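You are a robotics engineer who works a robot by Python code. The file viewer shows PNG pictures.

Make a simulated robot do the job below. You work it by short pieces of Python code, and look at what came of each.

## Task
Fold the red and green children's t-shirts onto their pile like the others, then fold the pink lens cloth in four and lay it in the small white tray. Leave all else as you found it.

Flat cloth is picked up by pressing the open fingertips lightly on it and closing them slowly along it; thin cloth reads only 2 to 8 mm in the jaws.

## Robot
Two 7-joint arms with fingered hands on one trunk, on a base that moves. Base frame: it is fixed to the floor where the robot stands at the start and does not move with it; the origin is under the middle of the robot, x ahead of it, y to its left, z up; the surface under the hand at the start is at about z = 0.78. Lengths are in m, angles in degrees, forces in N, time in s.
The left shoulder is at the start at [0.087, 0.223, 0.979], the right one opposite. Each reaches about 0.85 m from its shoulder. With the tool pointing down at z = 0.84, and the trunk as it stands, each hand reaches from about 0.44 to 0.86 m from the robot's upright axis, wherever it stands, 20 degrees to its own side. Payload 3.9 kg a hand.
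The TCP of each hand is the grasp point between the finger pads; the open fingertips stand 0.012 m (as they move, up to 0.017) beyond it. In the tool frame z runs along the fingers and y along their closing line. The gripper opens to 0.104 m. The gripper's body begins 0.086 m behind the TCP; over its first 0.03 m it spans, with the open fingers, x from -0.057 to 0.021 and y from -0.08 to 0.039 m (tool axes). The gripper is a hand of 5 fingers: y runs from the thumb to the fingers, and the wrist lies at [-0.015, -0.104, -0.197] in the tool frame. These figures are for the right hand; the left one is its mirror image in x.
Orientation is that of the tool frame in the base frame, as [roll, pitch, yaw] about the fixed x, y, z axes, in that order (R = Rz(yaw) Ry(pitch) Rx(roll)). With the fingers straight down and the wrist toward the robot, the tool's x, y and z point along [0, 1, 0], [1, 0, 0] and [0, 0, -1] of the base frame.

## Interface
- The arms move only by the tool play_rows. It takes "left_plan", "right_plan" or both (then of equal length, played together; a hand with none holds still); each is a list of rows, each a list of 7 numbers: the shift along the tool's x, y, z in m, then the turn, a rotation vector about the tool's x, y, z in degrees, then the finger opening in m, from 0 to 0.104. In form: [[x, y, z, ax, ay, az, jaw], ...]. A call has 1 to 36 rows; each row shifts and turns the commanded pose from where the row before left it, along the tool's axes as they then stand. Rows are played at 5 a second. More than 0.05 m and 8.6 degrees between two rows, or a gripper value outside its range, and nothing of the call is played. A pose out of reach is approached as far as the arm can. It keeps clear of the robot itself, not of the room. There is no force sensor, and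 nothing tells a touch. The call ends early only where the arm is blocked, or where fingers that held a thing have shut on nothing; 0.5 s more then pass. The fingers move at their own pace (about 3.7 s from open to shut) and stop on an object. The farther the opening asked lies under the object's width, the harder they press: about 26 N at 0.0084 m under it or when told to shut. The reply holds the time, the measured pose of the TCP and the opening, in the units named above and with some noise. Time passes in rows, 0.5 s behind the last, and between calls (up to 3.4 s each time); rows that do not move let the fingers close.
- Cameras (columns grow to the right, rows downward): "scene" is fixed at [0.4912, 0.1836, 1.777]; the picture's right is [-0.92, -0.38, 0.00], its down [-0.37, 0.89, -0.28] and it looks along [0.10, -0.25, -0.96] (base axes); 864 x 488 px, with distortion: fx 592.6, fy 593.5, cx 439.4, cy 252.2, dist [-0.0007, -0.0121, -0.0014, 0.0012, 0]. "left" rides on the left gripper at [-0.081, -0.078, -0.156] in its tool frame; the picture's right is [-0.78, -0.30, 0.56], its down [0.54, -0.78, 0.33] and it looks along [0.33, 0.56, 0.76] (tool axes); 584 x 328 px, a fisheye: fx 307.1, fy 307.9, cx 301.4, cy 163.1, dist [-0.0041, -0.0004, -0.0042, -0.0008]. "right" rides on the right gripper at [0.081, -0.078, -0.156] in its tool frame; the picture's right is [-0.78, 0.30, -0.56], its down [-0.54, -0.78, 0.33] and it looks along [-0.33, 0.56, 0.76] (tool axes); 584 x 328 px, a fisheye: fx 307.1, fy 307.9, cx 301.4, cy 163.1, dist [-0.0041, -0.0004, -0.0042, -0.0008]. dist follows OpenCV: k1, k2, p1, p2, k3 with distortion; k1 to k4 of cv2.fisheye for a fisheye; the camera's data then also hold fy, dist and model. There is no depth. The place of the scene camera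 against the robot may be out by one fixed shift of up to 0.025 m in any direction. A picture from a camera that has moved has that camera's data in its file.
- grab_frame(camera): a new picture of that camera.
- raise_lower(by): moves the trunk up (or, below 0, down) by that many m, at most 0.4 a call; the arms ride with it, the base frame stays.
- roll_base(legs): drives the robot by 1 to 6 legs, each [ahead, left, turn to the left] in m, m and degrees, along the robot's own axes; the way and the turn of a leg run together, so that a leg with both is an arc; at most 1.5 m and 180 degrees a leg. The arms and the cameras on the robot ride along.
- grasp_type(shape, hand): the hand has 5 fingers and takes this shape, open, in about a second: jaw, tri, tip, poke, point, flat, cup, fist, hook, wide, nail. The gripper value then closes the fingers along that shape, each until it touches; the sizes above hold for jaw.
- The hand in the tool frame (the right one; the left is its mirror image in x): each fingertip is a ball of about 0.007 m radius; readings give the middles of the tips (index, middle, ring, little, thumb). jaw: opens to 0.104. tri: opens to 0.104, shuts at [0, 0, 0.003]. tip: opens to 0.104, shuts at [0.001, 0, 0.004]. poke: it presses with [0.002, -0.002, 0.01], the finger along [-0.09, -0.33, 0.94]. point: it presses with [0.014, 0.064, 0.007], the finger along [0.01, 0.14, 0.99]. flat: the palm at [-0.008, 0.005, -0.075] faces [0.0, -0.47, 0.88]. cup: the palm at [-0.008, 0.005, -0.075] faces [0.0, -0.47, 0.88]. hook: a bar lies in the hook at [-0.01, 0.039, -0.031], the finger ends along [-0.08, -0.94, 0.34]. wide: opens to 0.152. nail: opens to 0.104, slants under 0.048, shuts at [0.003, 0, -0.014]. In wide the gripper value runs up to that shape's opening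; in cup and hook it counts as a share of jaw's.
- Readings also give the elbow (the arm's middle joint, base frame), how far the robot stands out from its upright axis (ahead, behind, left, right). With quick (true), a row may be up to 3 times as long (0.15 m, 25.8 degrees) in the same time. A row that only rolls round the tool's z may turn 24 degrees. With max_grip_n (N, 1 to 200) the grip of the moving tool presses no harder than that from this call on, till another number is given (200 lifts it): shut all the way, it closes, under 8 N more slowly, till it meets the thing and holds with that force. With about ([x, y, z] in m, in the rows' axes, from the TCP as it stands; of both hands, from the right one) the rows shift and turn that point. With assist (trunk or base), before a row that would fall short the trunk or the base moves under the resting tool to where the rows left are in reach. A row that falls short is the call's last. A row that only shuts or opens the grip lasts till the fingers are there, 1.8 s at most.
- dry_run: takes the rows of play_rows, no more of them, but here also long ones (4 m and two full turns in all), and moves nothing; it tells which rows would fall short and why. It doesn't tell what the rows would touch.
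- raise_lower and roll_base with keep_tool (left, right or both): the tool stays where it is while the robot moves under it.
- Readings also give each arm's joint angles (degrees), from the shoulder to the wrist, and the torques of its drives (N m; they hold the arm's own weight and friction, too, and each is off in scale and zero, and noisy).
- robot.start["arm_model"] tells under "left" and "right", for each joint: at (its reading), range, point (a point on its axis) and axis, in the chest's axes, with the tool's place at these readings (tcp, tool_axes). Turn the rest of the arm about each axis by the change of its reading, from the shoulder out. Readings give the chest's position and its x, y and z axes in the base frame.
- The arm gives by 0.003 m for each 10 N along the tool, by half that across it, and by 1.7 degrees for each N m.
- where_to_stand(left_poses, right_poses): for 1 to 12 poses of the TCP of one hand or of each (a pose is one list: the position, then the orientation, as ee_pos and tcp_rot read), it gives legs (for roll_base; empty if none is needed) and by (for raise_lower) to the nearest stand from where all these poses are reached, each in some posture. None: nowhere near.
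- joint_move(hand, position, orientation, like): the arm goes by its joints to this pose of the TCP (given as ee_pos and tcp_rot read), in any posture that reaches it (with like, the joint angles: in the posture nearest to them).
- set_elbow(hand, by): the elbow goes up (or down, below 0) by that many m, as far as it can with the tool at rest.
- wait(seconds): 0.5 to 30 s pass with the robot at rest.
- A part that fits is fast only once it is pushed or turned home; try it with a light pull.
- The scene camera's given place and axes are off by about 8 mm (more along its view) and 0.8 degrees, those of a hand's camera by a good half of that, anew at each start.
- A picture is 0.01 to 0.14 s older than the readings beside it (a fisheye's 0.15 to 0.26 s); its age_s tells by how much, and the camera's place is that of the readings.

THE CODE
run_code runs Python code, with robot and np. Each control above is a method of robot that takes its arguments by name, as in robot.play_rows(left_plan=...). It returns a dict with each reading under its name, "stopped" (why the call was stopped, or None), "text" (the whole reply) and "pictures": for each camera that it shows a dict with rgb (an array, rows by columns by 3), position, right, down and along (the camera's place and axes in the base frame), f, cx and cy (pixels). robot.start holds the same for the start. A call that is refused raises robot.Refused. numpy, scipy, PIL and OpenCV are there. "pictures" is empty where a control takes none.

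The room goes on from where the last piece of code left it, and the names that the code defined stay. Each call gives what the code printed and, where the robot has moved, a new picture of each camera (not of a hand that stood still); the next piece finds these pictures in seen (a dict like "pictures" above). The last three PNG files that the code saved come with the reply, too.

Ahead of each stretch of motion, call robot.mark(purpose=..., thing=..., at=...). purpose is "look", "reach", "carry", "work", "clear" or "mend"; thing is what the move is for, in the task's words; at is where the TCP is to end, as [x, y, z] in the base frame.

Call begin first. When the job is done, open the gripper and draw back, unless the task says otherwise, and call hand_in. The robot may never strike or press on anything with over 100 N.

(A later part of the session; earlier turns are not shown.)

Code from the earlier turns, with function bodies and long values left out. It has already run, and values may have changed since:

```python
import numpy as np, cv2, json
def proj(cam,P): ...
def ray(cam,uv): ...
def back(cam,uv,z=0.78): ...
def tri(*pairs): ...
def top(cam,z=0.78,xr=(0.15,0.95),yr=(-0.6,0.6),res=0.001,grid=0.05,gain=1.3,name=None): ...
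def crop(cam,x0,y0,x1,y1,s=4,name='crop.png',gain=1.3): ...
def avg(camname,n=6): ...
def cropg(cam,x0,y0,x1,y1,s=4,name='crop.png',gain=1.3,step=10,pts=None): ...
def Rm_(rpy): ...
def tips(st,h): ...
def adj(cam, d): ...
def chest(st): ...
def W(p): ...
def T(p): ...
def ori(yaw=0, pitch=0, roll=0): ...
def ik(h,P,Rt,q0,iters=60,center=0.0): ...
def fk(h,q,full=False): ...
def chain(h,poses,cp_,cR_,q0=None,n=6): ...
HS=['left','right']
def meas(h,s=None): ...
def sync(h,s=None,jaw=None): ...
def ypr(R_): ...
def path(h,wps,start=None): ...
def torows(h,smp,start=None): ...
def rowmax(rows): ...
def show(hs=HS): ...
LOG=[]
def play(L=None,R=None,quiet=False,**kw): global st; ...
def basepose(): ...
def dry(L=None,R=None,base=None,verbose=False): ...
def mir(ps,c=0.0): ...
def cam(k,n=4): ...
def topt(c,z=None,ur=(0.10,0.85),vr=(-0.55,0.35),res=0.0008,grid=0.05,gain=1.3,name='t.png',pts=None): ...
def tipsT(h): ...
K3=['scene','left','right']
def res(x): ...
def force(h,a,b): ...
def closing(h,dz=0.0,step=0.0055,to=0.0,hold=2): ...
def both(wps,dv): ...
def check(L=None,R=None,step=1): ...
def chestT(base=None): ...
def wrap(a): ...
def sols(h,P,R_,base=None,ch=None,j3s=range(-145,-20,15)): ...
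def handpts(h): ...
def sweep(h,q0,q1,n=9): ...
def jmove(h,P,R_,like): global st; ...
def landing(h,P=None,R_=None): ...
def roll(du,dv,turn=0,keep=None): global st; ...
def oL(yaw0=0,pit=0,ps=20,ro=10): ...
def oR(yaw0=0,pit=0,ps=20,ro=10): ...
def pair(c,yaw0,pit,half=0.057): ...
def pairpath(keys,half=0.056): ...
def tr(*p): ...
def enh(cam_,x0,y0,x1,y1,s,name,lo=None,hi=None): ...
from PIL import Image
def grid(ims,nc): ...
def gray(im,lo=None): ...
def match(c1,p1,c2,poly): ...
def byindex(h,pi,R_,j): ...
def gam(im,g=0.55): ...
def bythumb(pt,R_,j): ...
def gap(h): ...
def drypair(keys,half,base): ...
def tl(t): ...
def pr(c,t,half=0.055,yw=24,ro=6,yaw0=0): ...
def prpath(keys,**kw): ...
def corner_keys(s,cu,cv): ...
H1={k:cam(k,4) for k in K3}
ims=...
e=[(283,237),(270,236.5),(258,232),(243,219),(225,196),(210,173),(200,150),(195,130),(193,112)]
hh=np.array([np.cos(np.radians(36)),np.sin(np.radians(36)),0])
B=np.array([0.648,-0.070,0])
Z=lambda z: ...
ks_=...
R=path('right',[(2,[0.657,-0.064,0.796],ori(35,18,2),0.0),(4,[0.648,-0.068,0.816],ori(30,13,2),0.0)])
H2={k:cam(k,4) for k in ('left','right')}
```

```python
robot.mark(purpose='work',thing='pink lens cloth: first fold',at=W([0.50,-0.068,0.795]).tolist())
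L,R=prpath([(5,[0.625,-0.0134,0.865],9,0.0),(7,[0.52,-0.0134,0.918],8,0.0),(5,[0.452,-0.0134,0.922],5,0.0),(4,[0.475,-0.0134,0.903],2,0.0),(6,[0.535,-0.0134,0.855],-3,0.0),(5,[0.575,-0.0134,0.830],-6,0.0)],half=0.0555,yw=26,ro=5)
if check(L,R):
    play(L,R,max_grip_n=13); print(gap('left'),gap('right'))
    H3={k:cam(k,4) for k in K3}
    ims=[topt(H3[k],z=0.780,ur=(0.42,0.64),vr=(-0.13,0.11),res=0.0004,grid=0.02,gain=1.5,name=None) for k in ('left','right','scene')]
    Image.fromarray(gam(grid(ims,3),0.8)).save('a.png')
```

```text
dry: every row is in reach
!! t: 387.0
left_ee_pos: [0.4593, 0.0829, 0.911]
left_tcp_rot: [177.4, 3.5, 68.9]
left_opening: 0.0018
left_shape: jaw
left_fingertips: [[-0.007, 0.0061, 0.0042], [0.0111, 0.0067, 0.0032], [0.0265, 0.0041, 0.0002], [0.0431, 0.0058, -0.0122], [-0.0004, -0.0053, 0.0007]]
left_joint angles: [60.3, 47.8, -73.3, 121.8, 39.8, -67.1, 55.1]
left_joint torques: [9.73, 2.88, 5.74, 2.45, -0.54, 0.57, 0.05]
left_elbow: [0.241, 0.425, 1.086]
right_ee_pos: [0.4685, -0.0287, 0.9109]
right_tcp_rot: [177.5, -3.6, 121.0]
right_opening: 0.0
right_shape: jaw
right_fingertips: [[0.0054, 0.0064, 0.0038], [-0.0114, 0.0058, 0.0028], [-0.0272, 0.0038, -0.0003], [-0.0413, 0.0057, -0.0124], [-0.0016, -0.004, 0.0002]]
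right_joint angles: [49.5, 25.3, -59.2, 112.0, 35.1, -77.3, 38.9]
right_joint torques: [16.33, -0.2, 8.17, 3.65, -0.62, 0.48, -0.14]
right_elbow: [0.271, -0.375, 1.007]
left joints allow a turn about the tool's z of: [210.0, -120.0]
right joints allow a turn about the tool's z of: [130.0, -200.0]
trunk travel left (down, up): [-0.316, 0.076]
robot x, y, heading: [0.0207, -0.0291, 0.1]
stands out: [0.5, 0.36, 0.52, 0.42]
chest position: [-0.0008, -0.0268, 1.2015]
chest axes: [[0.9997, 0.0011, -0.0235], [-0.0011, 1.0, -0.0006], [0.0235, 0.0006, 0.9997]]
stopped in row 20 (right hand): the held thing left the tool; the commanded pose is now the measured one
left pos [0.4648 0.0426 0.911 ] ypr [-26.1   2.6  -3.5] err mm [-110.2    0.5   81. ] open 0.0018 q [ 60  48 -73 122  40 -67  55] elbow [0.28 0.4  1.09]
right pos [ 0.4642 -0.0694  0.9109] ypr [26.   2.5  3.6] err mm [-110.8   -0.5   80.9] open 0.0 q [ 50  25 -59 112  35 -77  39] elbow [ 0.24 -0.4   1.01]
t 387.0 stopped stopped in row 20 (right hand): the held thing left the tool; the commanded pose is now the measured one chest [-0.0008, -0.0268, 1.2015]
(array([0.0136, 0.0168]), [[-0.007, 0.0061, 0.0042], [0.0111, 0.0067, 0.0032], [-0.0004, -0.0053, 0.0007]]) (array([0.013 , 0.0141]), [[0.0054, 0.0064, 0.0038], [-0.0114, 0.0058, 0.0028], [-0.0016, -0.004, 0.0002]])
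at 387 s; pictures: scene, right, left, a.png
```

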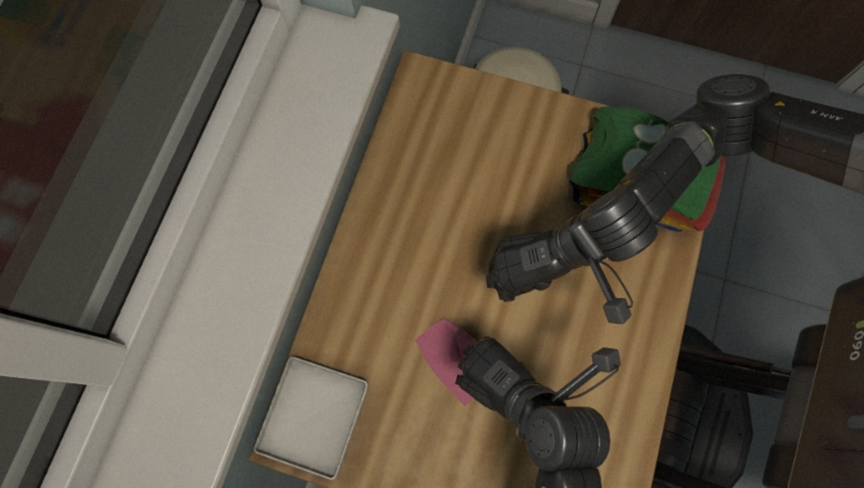

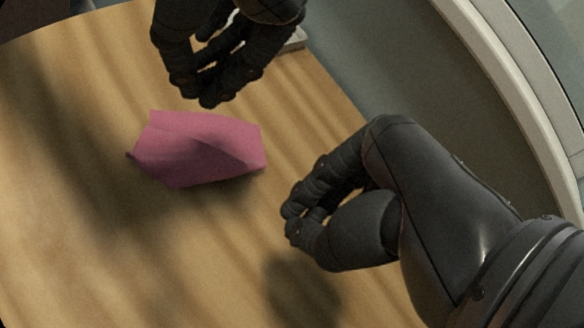

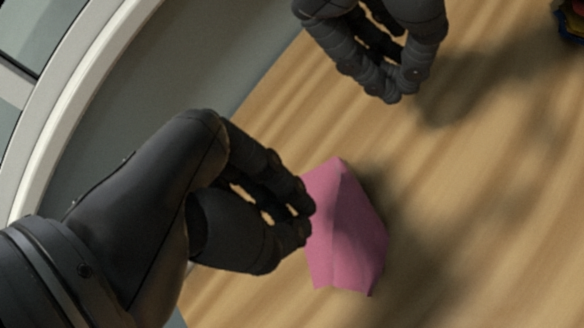

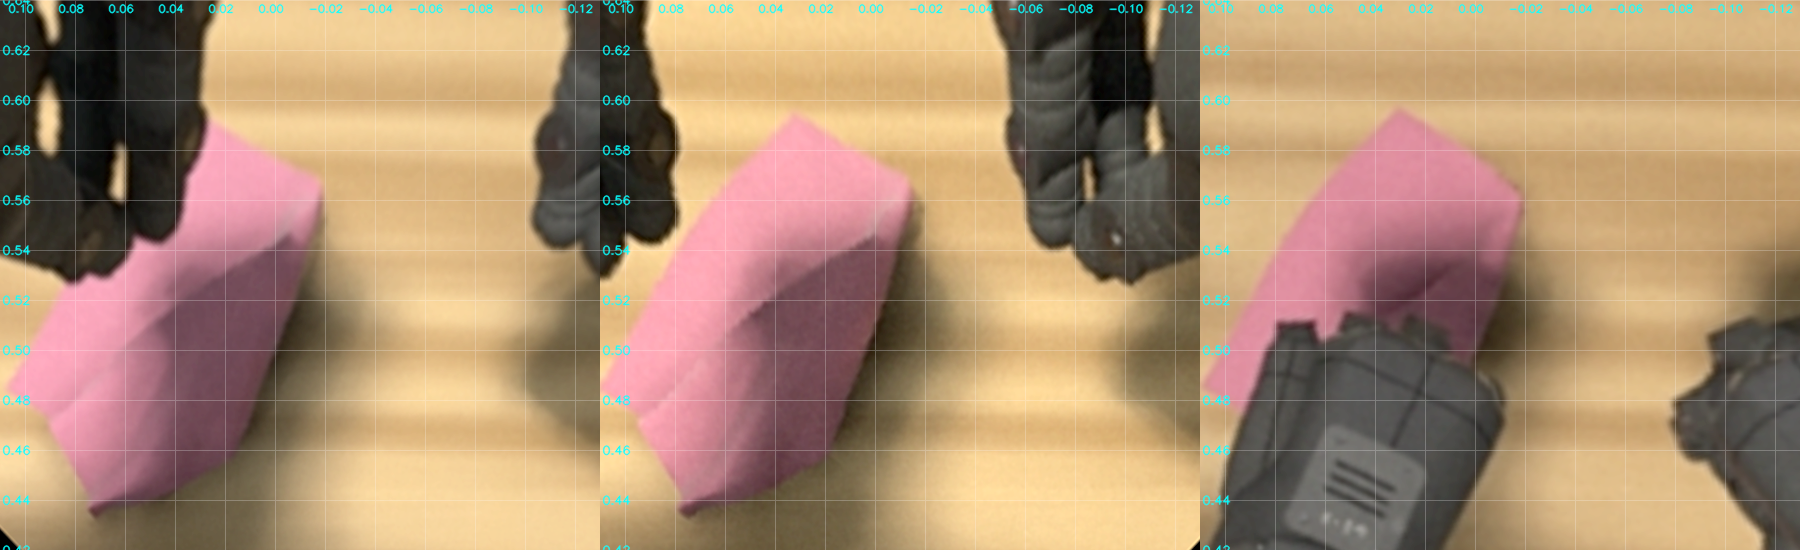

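```python
for h in HS: sync(h,jaw=0.0)
H4={k:cam(k,10) for k in K3}
Image.fromarray(gam(cropg(H4['right'],110,95,285,205,s=7,name=None,gain=1.5),0.8)).save('a.png')
Image.fromarray(gam(cropg(H4['left'],285,140,405,310,s=6,name=None,gain=1.5),0.8)).save('b.png')
Image.fromarray(gam(cropg(H4['scene'],405,310,495,415,s=9,name=None,gain=1.5),0.8)).save('c.png')
```

```text
at 387 s; pictures: a.png, b.png, c.png
```

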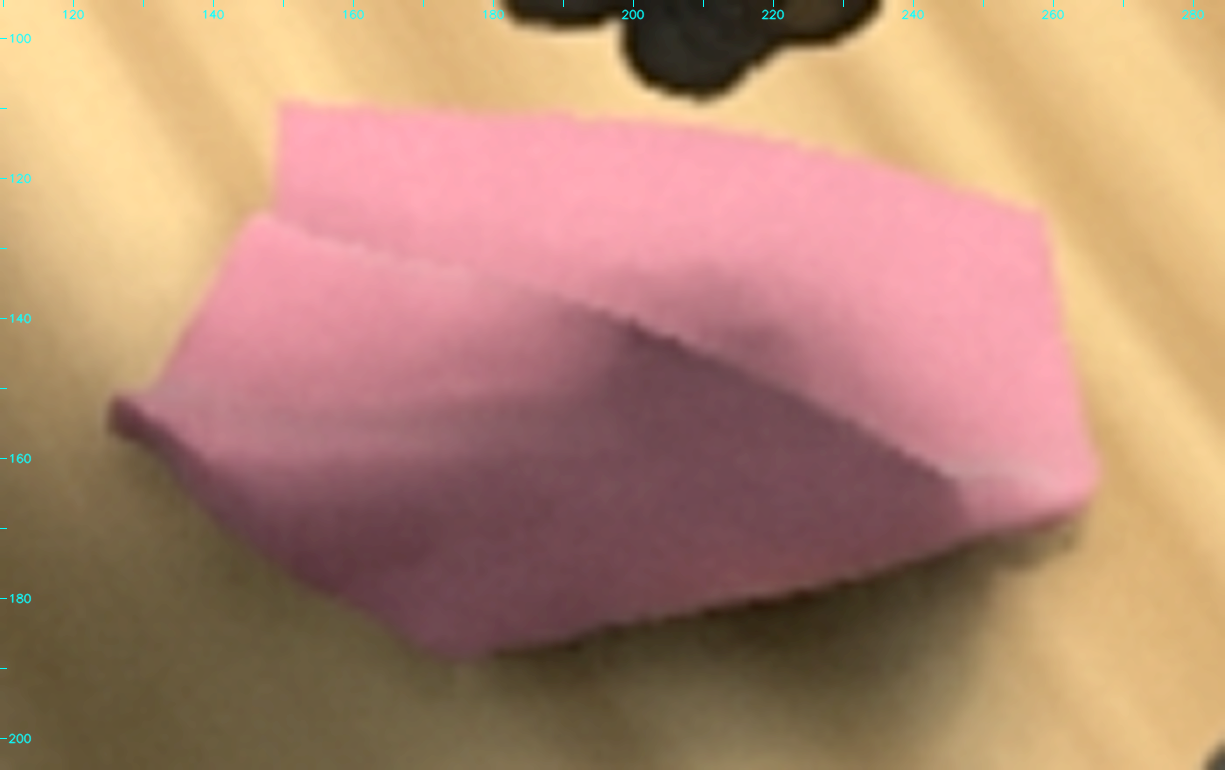

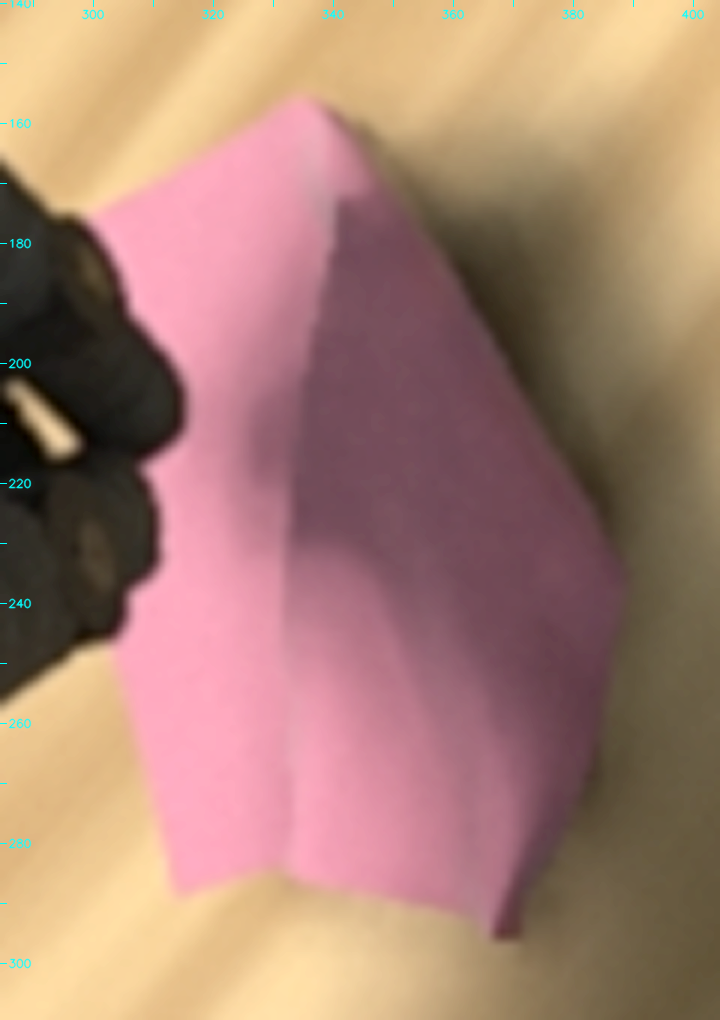

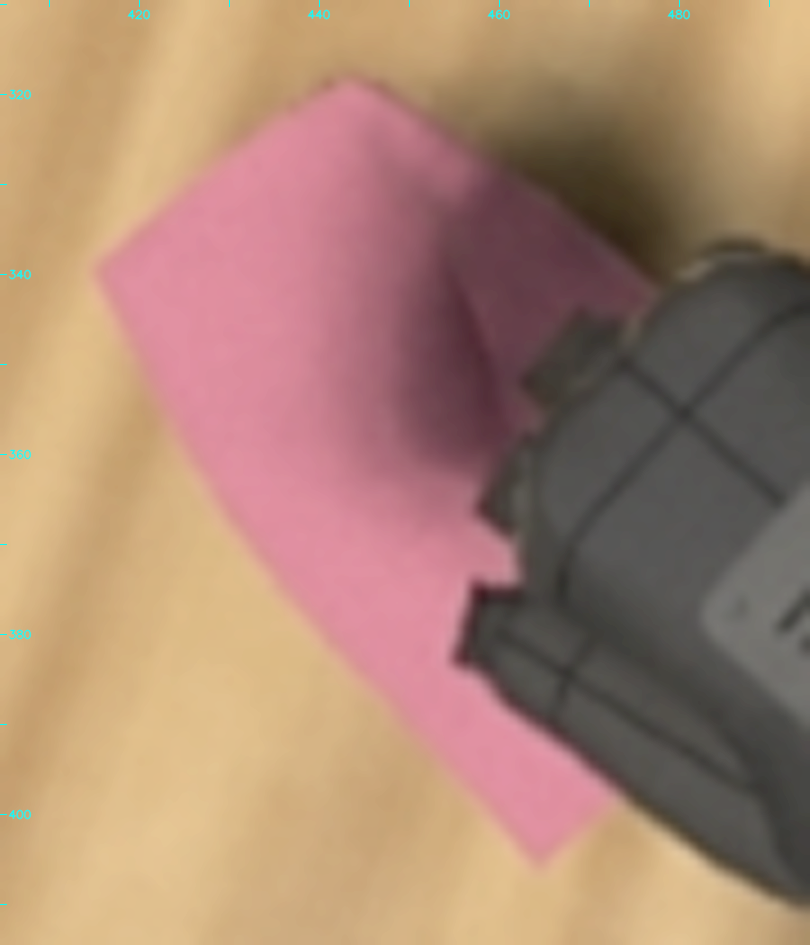

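```python
r_,l_,s_=H4['right'],H4['left'],H4['scene']
print('A');tr((r_,(258.5,125)),(s_,(415,339.5)))
print('B');tr((r_,(149.5,109)),(l_,(314.5,289)),(s_,(464.5,406)))
print('fold end');tr((r_,(266.5,163)),(l_,(335.5,155.5)),(s_,(443.5,318)))
print('ridge end');tr((r_,(146,125)),(l_,(333,285)))
print('C top');tr((r_,(127,151)),(l_,(367,296)))
print('C low');tr((r_,(125.5,156.5)),(l_,(371.5,296)))
print('C notch');tr((r_,(131,151.5)),(l_,(366,292.5)))
print('E');tr((r_,(174,188.5)),(l_,(389,238)))
print('shadow tip');tr((r_,(246,162.5)),(l_,(341,172.5)))
print('shadow 2');tr((r_,(199,141)),(l_,(333,229)))
ne=[(371.5,296),(377,281),(383,265),(386,252),(389,238)]
for p in [(138,166),(150,177),(162,183)]: match(r_,p,l_,ne)
```

```text
A
[0.5962 0.0317 0.7792] [[0.9, 0.5], [0.1, 0.7]]
B
[0.4848 0.1096 0.7793] [[0.7, 1.4], [-1.6, 0.9], [0.3, -0.0]]
fold end
[ 0.5603 -0.0159  0.7913] [[0.8, 2.0], [-1.6, 0.2], [0.2, 0.8]]
ridge end
[0.4607 0.0833 0.8056] [[-0.1, 0.1], [-0.1, -0.1]]
C top
[0.4311 0.0704 0.8001] [[-0.5, 0.4], [-0.5, -0.4]]
C low
[0.4295 0.0692 0.7925] [[-0.1, 0.1], [-0.1, -0.1]]
C notch
[0.4353 0.0694 0.7963] [[-0.7, 0.4], [-0.6, -0.5]]
E
[0.4556 0.0186 0.7839] [[-0.8, 0.6], [-0.8, -0.6]]
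shadow tip
[ 0.5238 -0.0036  0.8146] [[-0.1, 0.1], [-0.1, -0.1]]
shadow 2
[0.5051 0.0458 0.7935] [[-0.7, 0.6], [-0.8, -0.6]]
(138, 166) [0.4337 0.0523 0.7987] [377.9 278.5] 0.0
(150, 177) [0.4447 0.0435 0.7761] [382.7 265.8] 0.0
(162, 183) [0.4476 0.0285 0.7893] [386.5 249.8] 0.2
at 387 s; pictures: none, as the robot has not moved
```

```python
robot.mark(purpose='mend',thing='pink lens cloth corner',at=W([0.447,0.064,0.803]).tolist())
Ra=ori(-20,35,0)
ks_=[(8,[0.402,0.080,0.822],ori(-21,30,0),0.045),(3,[0.414,0.076,0.7895],Ra,0.045),(3,[0.433,0.068,0.7888],Ra,0.040),(3,[0.438,0.066,0.790],Ra,0.022),(5,[0.442,0.0645,0.796],Ra,0.0),(2,[0.442,0.0645,0.796],Ra,0.0)]
L=path('left',[(n,bythumb(p,R_,j),R_,j) for n,p,R_,j in ks_])
if check(L):
    play(L[:14],max_grip_n=9); print(tipsT('left').round(4))
    cl,cr=cam('left',4),cam('right',4)
    Image.fromarray(gam(np.hstack([cropg(cl,230,110,430,310,s=4,name=None,gain=1.5),cropg(cr,80,70,280,270,s=4,name=None,gain=1.5)]),0.75)).save('a.png')
    Lrest=L[14:]
```

```text
dry: every row is in reach
left pos [0.4518 0.0609 0.8072] ypr [-19.8  34.8   0.1] err mm [-0.7 -0.   0.2] open 0.0412 q [ 25  49 -74 117 -40 -51  92] elbow [0.17 0.42 0.99]
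t 390.3 stopped None chest [-0.0017, -0.0267, 1.2015]
[[0.4726 0.0472 0.8186]
 [0.479  0.0629 0.819 ]
 [0.4824 0.0776 0.8231]
 [0.4827 0.0955 0.8339]
 [0.4322 0.0679 0.7899]]
at 390 s; pictures: scene, left, a.png
```

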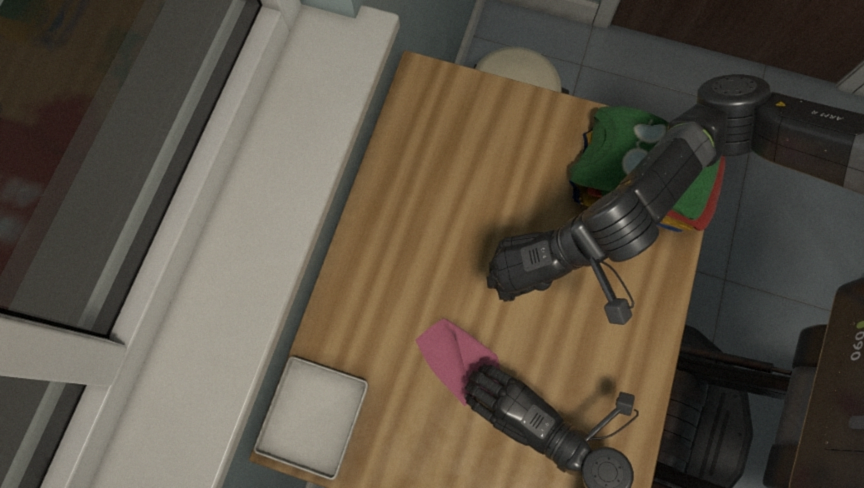

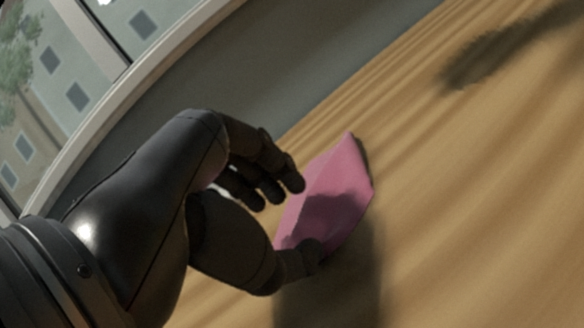

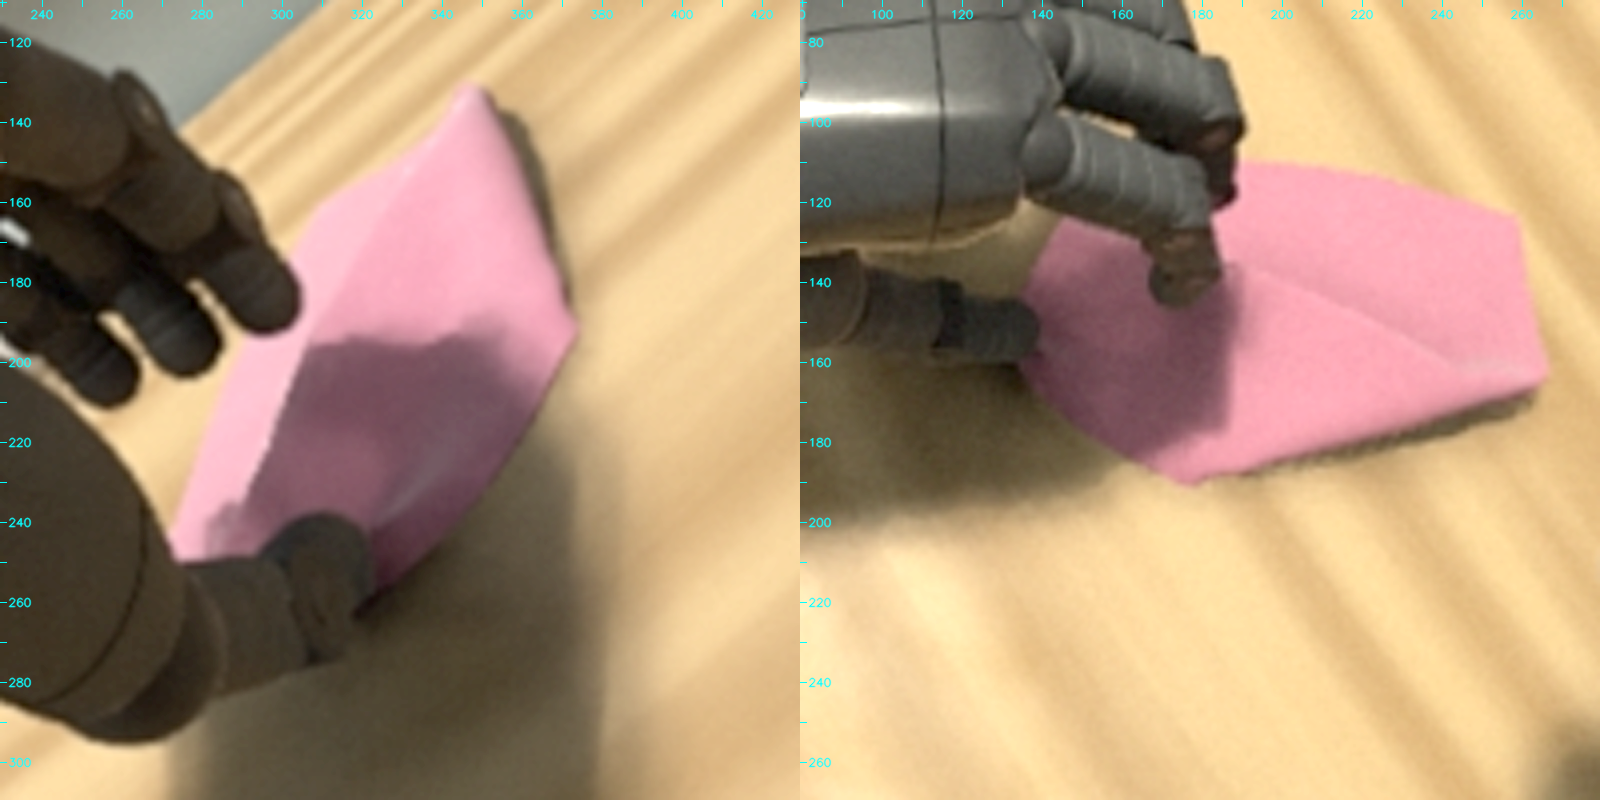

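```python
ks_=[(3,[0.432,0.0685,0.7885],ori(-20,17,0),0.028),(7,[0.436,0.067,0.789],ori(-20,20,0),0.0),(2,[0.436,0.067,0.789],ori(-20,20,0),0.0)]
L=path('left',[(n,bythumb(p,R_,j),R_,j) for n,p,R_,j in ks_])
if check(L):
    play(L,max_grip_n=9); print(gap('left'),tipsT('left').round(4))
    cl,cr=cam('left',4),cam('right',4)
    Image.fromarray(gam(np.hstack([cropg(cl,230,110,430,310,s=4,name=None,gain=1.5),cropg(cr,80,70,280,270,s=4,name=None,gain=1.5)]),0.75)).save('a.png')
```

```text
dry: every row is in reach
left pos [0.441  0.0648 0.7947] ypr [-19.8  19.8  -0.1] err mm [-0.6 -0.1  0.3] open 0.0048 q [ 34  50 -77 120 -14 -56  78] elbow [0.2  0.42 1.01]
t 393.1 stopped None chest [-0.0016, -0.0267, 1.2013]
(array([0.0118, 0.0155]), [[-0.0061, 0.007, 0.0028], [0.0102, 0.0073, 0.0019], [-0.001, -0.0033, 0.0001]]) [[0.446  0.0565 0.7944]
 [0.4516 0.0719 0.7954]
 [0.4536 0.0888 0.7973]
 [0.4577 0.1044 0.8079]
 [0.4378 0.0649 0.7935]]
at 393 s; pictures: scene, left, a.png
```

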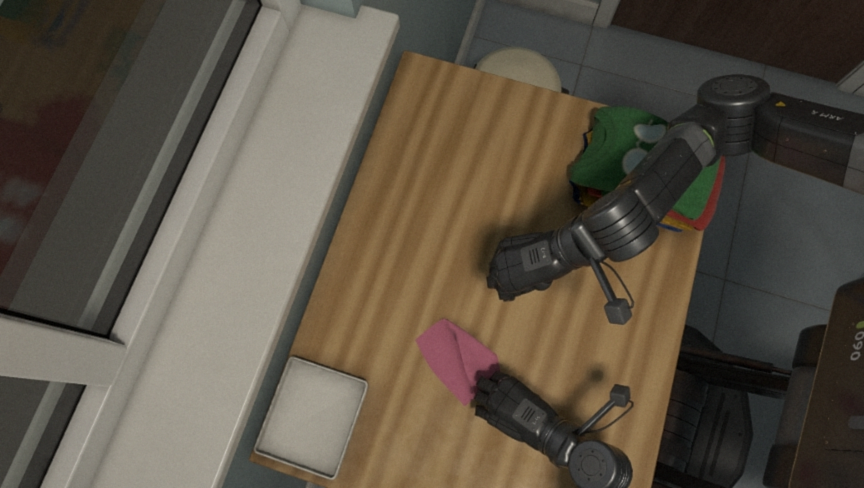

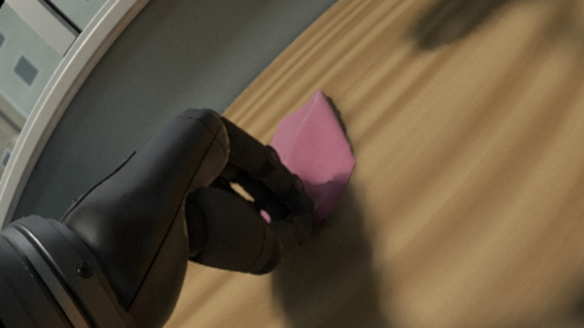

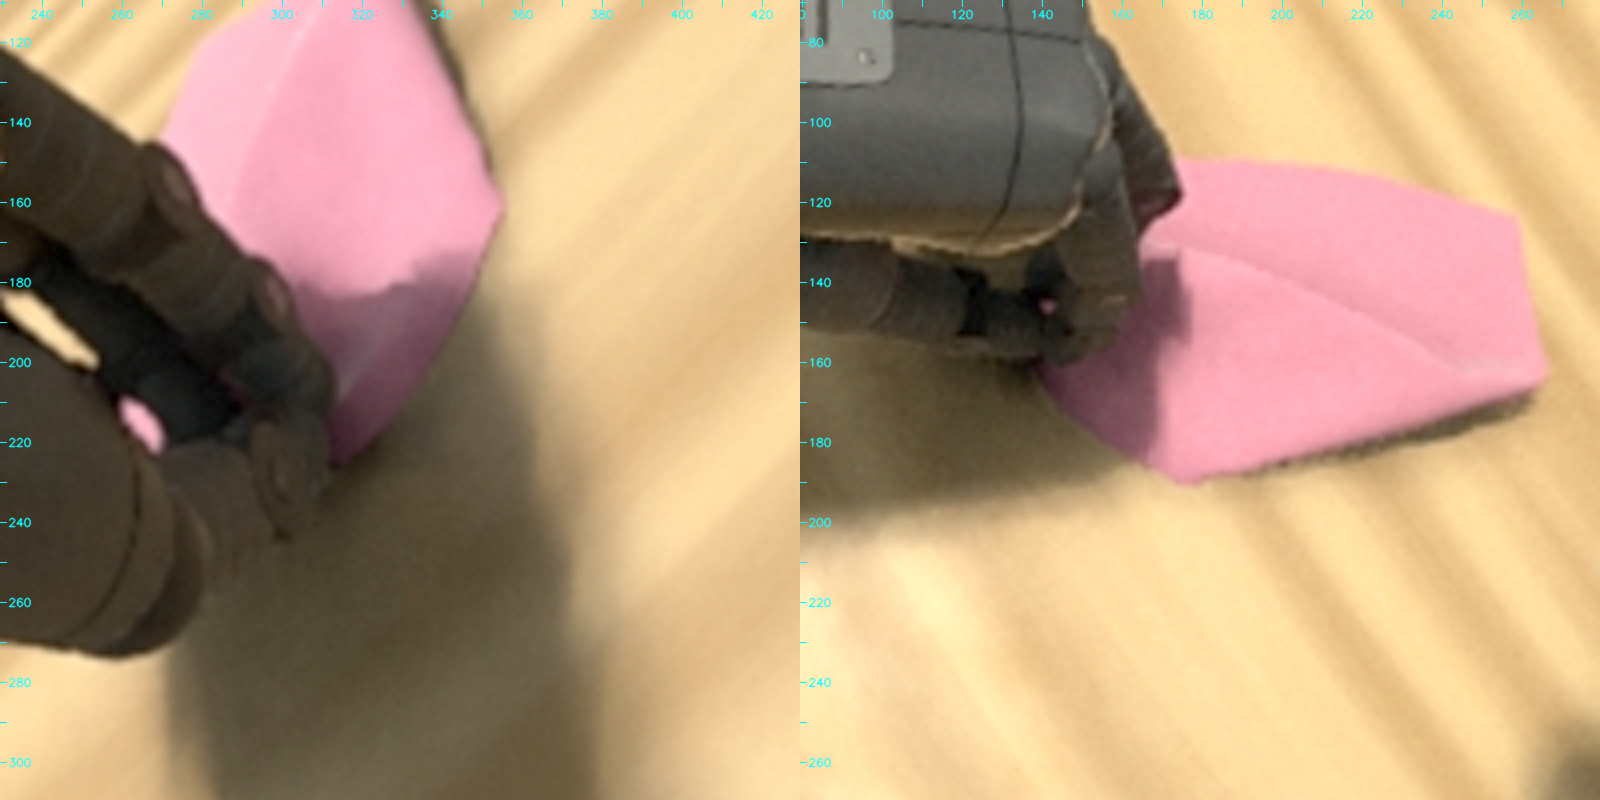

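```python
L=path('left',[(6,[0.443,0.063,0.828],ori(-22,18,0),0.0)])
play(L,max_grip_n=9); print(gap('left'))
H5={k:cam(k,4) for k in K3}
Image.fromarray(gam(np.hstack([cropg(H5['left'],230,110,430,310,s=4,name=None,gain=1.5),cropg(H5['right'],80,70,280,270,s=4,name=None,gain=1.5)]),0.75)).save('a.png')
```

```text
!! t: 394.4
left_ee_pos: [0.4346, 0.1014, 0.825]
left_tcp_rot: [161.6, 0.0, 73.6]
left_opening: 0.0
left_shape: jaw
left_fingertips: [[-0.0057, 0.0054, 0.0046], [0.0116, 0.0021, 0.004], [0.0264, 0.004, 0.001], [0.0422, 0.0058, -0.0121], [-0.0003, -0.004, 0.0029]]
left_joint angles: [37.7, 51.2, -76.3, 123.9, -5.7, -57.6, 73.5]
left_joint torques: [7.83, 5.82, 4.25, 3.99, -0.58, 0.16, 0.02]
left_elbow: [0.172, 0.439, 1.027]
right_ee_pos: [0.4679, -0.0285, 0.9115]
right_tcp_rot: [177.3, -3.6, 121.0]
right_opening: 0.0
right_shape: jaw
right_fingertips: [[0.0054, 0.0064, 0.0038], [-0.0114, 0.0058, 0.0028], [-0.0272, 0.0038, -0.0003], [-0.0413, 0.0057, -0.0124], [-0.0004, -0.0025, 0.0019]]
right_joint angles: [49.5, 25.3, -59.2, 112.1, 35.0, -77.4, 39.0]
right_joint torques: [15.66, -0.26, 8.28, 2.71, -0.52, 0.51, -0.22]
right_elbow: [0.271, -0.375, 1.006]
left joints allow a turn about the tool's z of: [70.0, -100.0]
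trunk travel left (down, up): [-0.316, 0.076]
robot x, y, heading: [0.0207, -0.0291, 0.1]
stands out: [0.5, 0.36, 0.54, 0.42]
chest position: [-0.0015, -0.0267, 1.2013]
chest axes: [[0.9997, 0.0011, -0.023], [-0.0011, 1.0, -0.0006], [0.023, 0.0007, 0.9997]]
stopped in row 6 (left hand): the held thing left the tool; the commanded pose is now the measured one
left pos [0.4418 0.0631 0.825 ] ypr [-21.4  18.4   0. ] err mm [-1.2  0.1 -3. ] open 0.0 q [ 38  51 -76 124  -6 -58  74] elbow [0.21 0.42 1.03]
t 394.4 stopped stopped in row 6 (left hand): the held thing left the tool; the commanded pose is now the measured one chest [-0.0015, -0.0267, 1.2013]
(array([0.011 , 0.0134]), [[-0.0057, 0.0054, 0.0046], [0.0116, 0.0021, 0.004], [-0.0003, -0.004, 0.0029]])
at 397 s; pictures: scene, left, a.png
```

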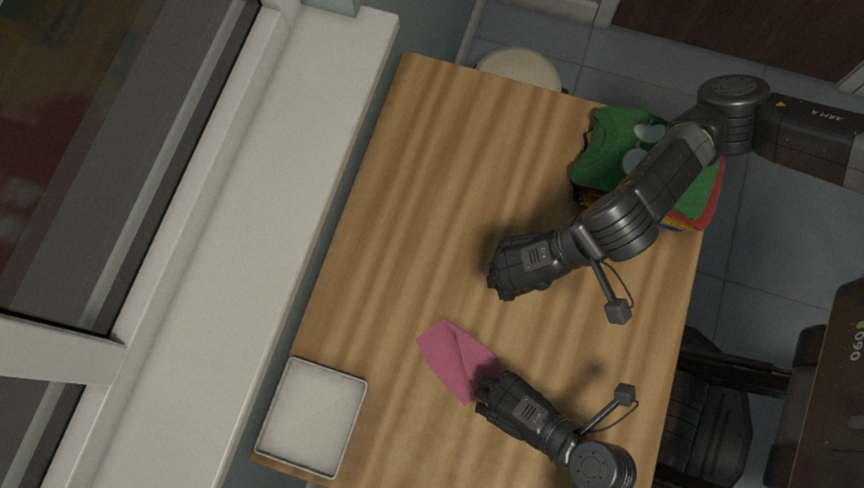

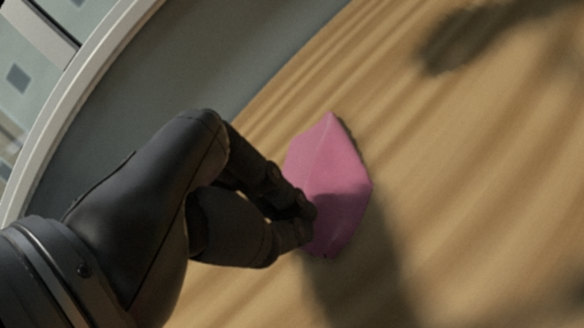

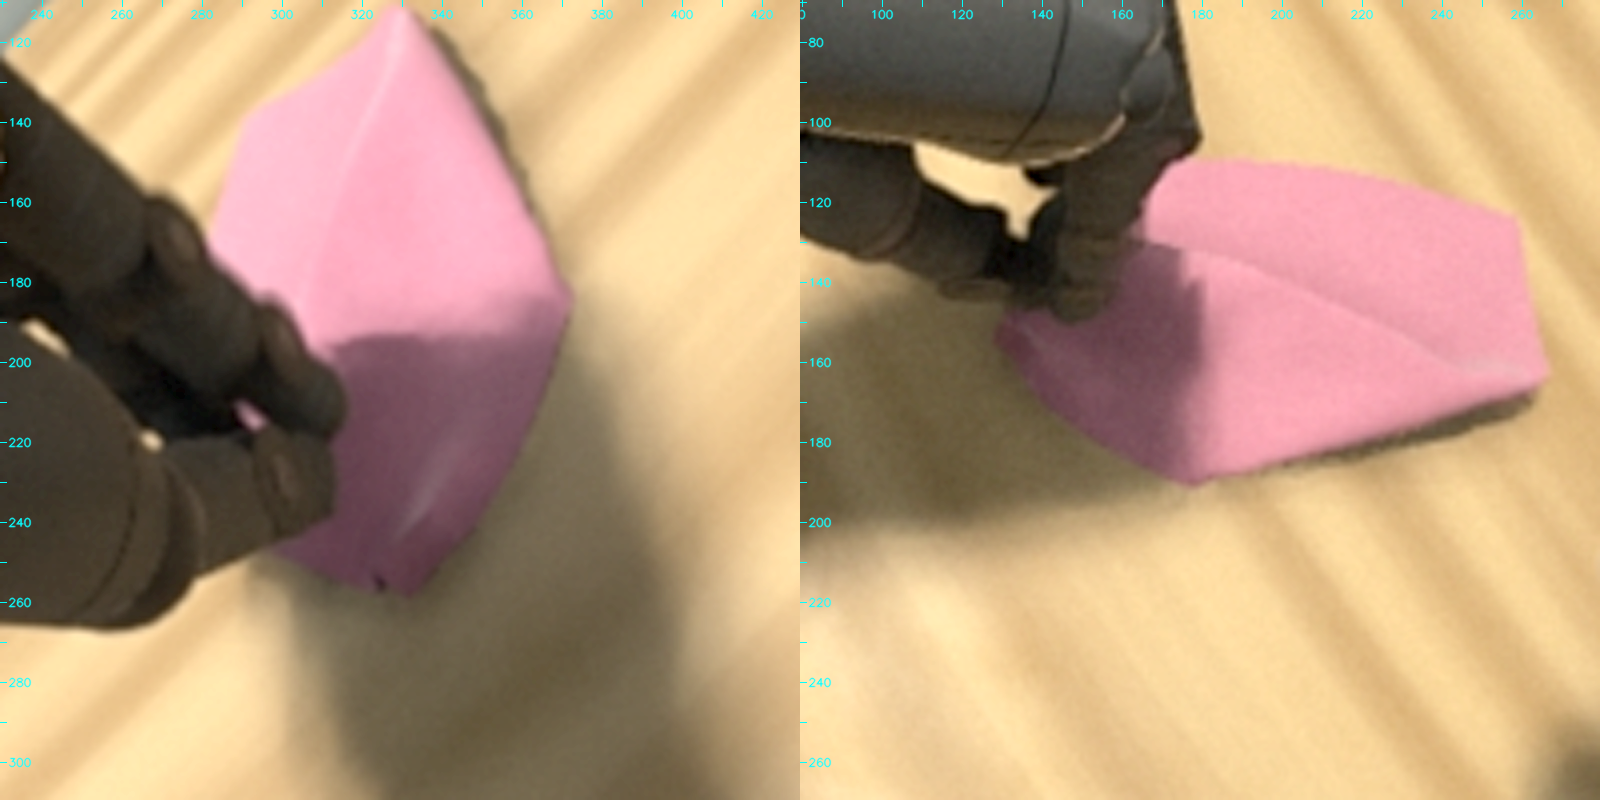

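```python
sync('left',jaw=0.0)
robot.mark(purpose='mend',thing='pink lens cloth flat edge',at=W([0.534,0.060,0.789]).tolist())
P=np.array([0.5336,0.0604,0])
L=path('left',[(4,[0.475,0.066,0.85],ori(-27,11),0.022),(5,P+Z(0.825),ori(-35,3),0.048),(2,P+Z(0.799),ori(-35,3),0.048),(2,P+Z(0.7893),ori(-35,3),0.048),(1,None,None,None),(13,P+Z(0.7888),ori(-35,9),0.0),(2,None,None,0.0)])
if check(L):
    play(L,max_grip_n=12); print(gap('left'),tipsT('left').round(4))
    cl,cr=cam('left',3),cam('right',3)
    Image.fromarray(gam(np.hstack([cropg(cl,230,110,430,310,s=4,name=None,gain=1.5),cropg(cr,100,40,300,240,s=4,name=None,gain=1.5)]),0.75)).save('a.png')
```

```text
dry: every row is in reach
left pos [0.5337 0.0609 0.7899] ypr [-35.    8.9  -0.2] err mm [0.1 0.5 1.1] open 0.0064 q [ 53  45 -81  98  31 -36  42] elbow [0.27 0.39 1.05]
t 403.8 stopped None chest [-0.0011, -0.0268, 1.201]
(array([0.0118, 0.0138]), [[-0.0059, 0.0086, 0.0032], [0.0104, 0.0096, 0.003], [0.0012, 0.0001, -0.0008]]) [[0.5377 0.0509 0.7881]
 [0.5479 0.0637 0.7884]
 [0.5545 0.0808 0.79  ]
 [0.5634 0.0923 0.8031]
 [0.5344 0.0619 0.7907]]
at 404 s; pictures: scene, left, a.png
```

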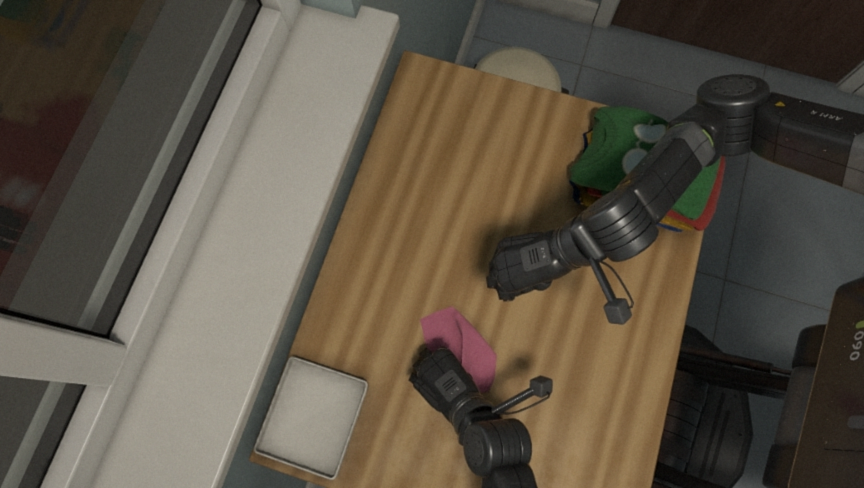

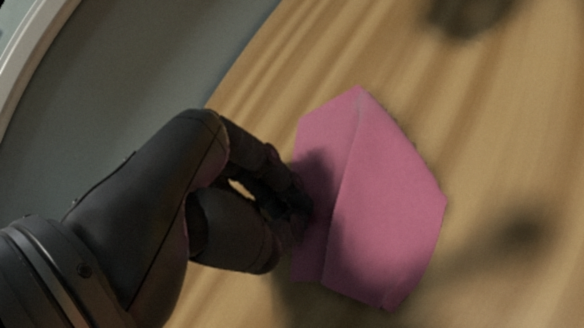

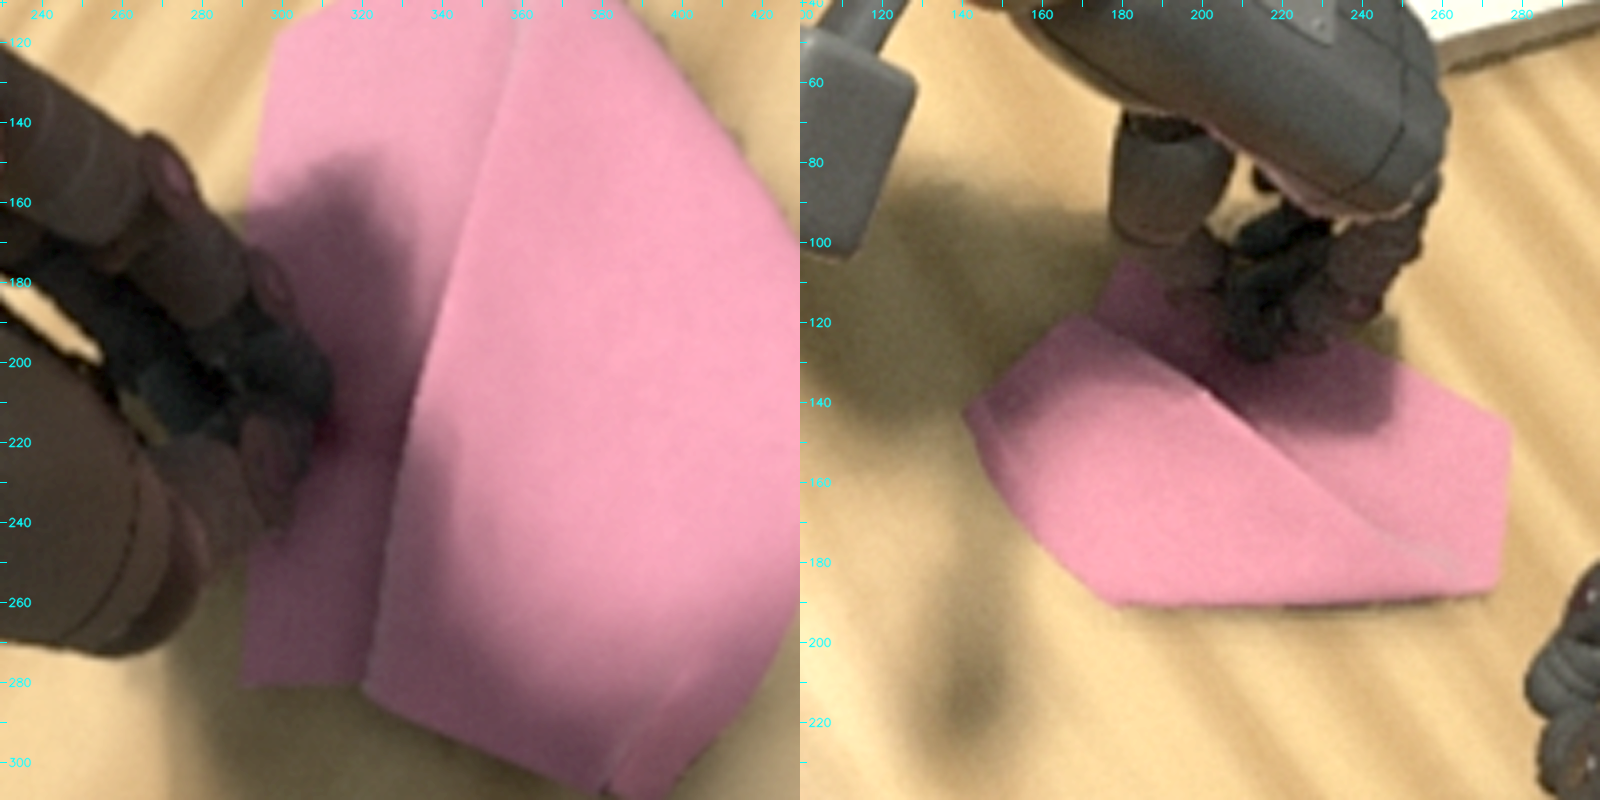

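```python
H6={k:cam(k,4) for k in K3}
ims=[topt(H6[k],z=0.779,ur=(0.42,0.64),vr=(-0.07,0.15),res=0.0004,grid=0.02,gain=1.5,name=None) for k in ('left','right','scene')]
Image.fromarray(gam(grid(ims,3),0.8)).save('a.png')
for h in HS:
    D=[]
    for l in LOG:
        if h+'_fingertips' in l and l.get(h+'_shape')=='jaw':
            t=np.array(l[h+'_fingertips']); z=T(l[h+'_ee_pos'])[2]
            if z>0.80: D.append((l[h+'_opening'],t[0,2],t[1,2],t[2,2],t[4,2],t[0,1]-t[4,1]))
    D=np.unique(np.array(D),axis=0)
    for lo,hi in [(-1,0.001),(0.02,0.036),(0.036,0.044),(0.044,0.06),(0.06,0.11)]:
        m=(D[:,0]>lo)&(D[:,0]<=hi)
        if m.sum(): print(h,lo,hi,m.sum(),(D[m].mean(0)*1000).round(1))
```

```text
left -1 0.001 6 [ 0.   4.8  3.3  0.2  1.2 10.2]
left 0.02 0.036 4 [33.3  4.2  4.   0.4  3.1 47.6]
left 0.036 0.044 14 [41.7  4.   4.   0.4  2.9 56.9]
left 0.044 0.06 4 [47.2  4.1  4.   0.1  2.3 62.1]
right -1 0.001 4 [ 0.   3.   4.1 -0.1  0.2  5.8]
right 0.02 0.036 4 [30.7  4.   3.9 -0.1  2.8 45.2]
right 0.036 0.044 17 [41.3  4.   3.9  0.3  3.  57.1]
right 0.044 0.06 3 [46.2  4.   3.9  0.2  2.9 61.3]
at 404 s; pictures: a.png
```

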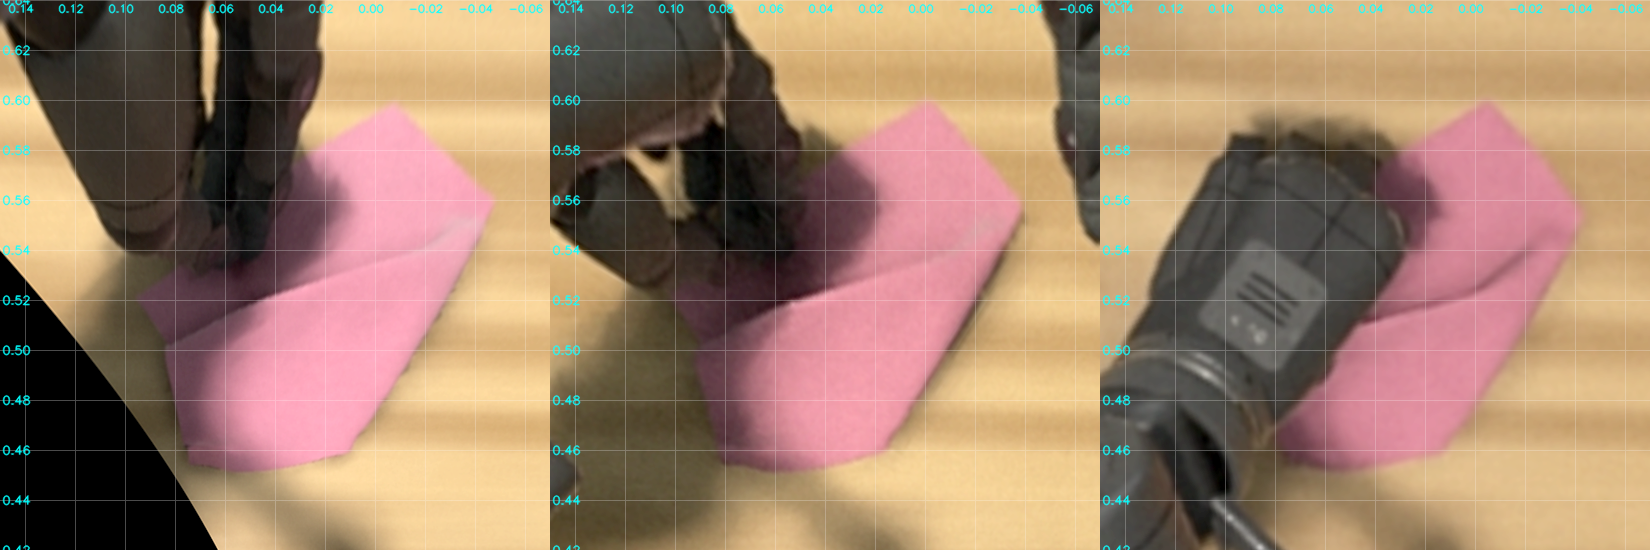

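```python
P=np.array([0.551,0.028,0])
L=path('left',[(2,[0.534,0.060,0.803],ori(-37,7),0.0),(6,P+Z(0.803),ori(-52,1.3),0.05),(2,P+Z(0.7872),ori(-52,1.3),0.05),(1,None,None,None),(8,P+Z(0.7872),ori(-52,2.2),0.02)])
if check(L):
    play(L,max_grip_n=14); print(gap('left'),tipsT('left').round(4))
    cl,cr=cam('left',3),cam('right',3)
    Image.fromarray(gam(np.hstack([cropg(cl,230,110,430,310,s=4,name=None,gain=1.5),cropg(cr,130,40,330,240,s=4,name=None,gain=1.5)]),0.75)).save('a.png')
```

```text
dry: every row is in reach
left pos [0.5517 0.0265 0.7909] ypr [-52.2   2.4   0. ] err mm [ 0.7 -1.5  3.7] open 0.0166 q [ 67  37 -92  84  67 -32   6] elbow [0.32 0.35 1.09]
t 408.0 stopped None chest [-0.0012, -0.0271, 1.2016]
(array([0.0224, 0.0267]), [[-0.006, 0.013, 0.0026], [0.0106, 0.0154, 0.0031], [-0.0006, -0.0087, 0.0011]]) [[0.555  0.0125 0.7888]
 [0.5696 0.0208 0.7884]
 [0.5811 0.0338 0.7912]
 [0.5934 0.0427 0.8033]
 [0.5459 0.033  0.7894]]
at 408 s; pictures: scene, left, a.png
```

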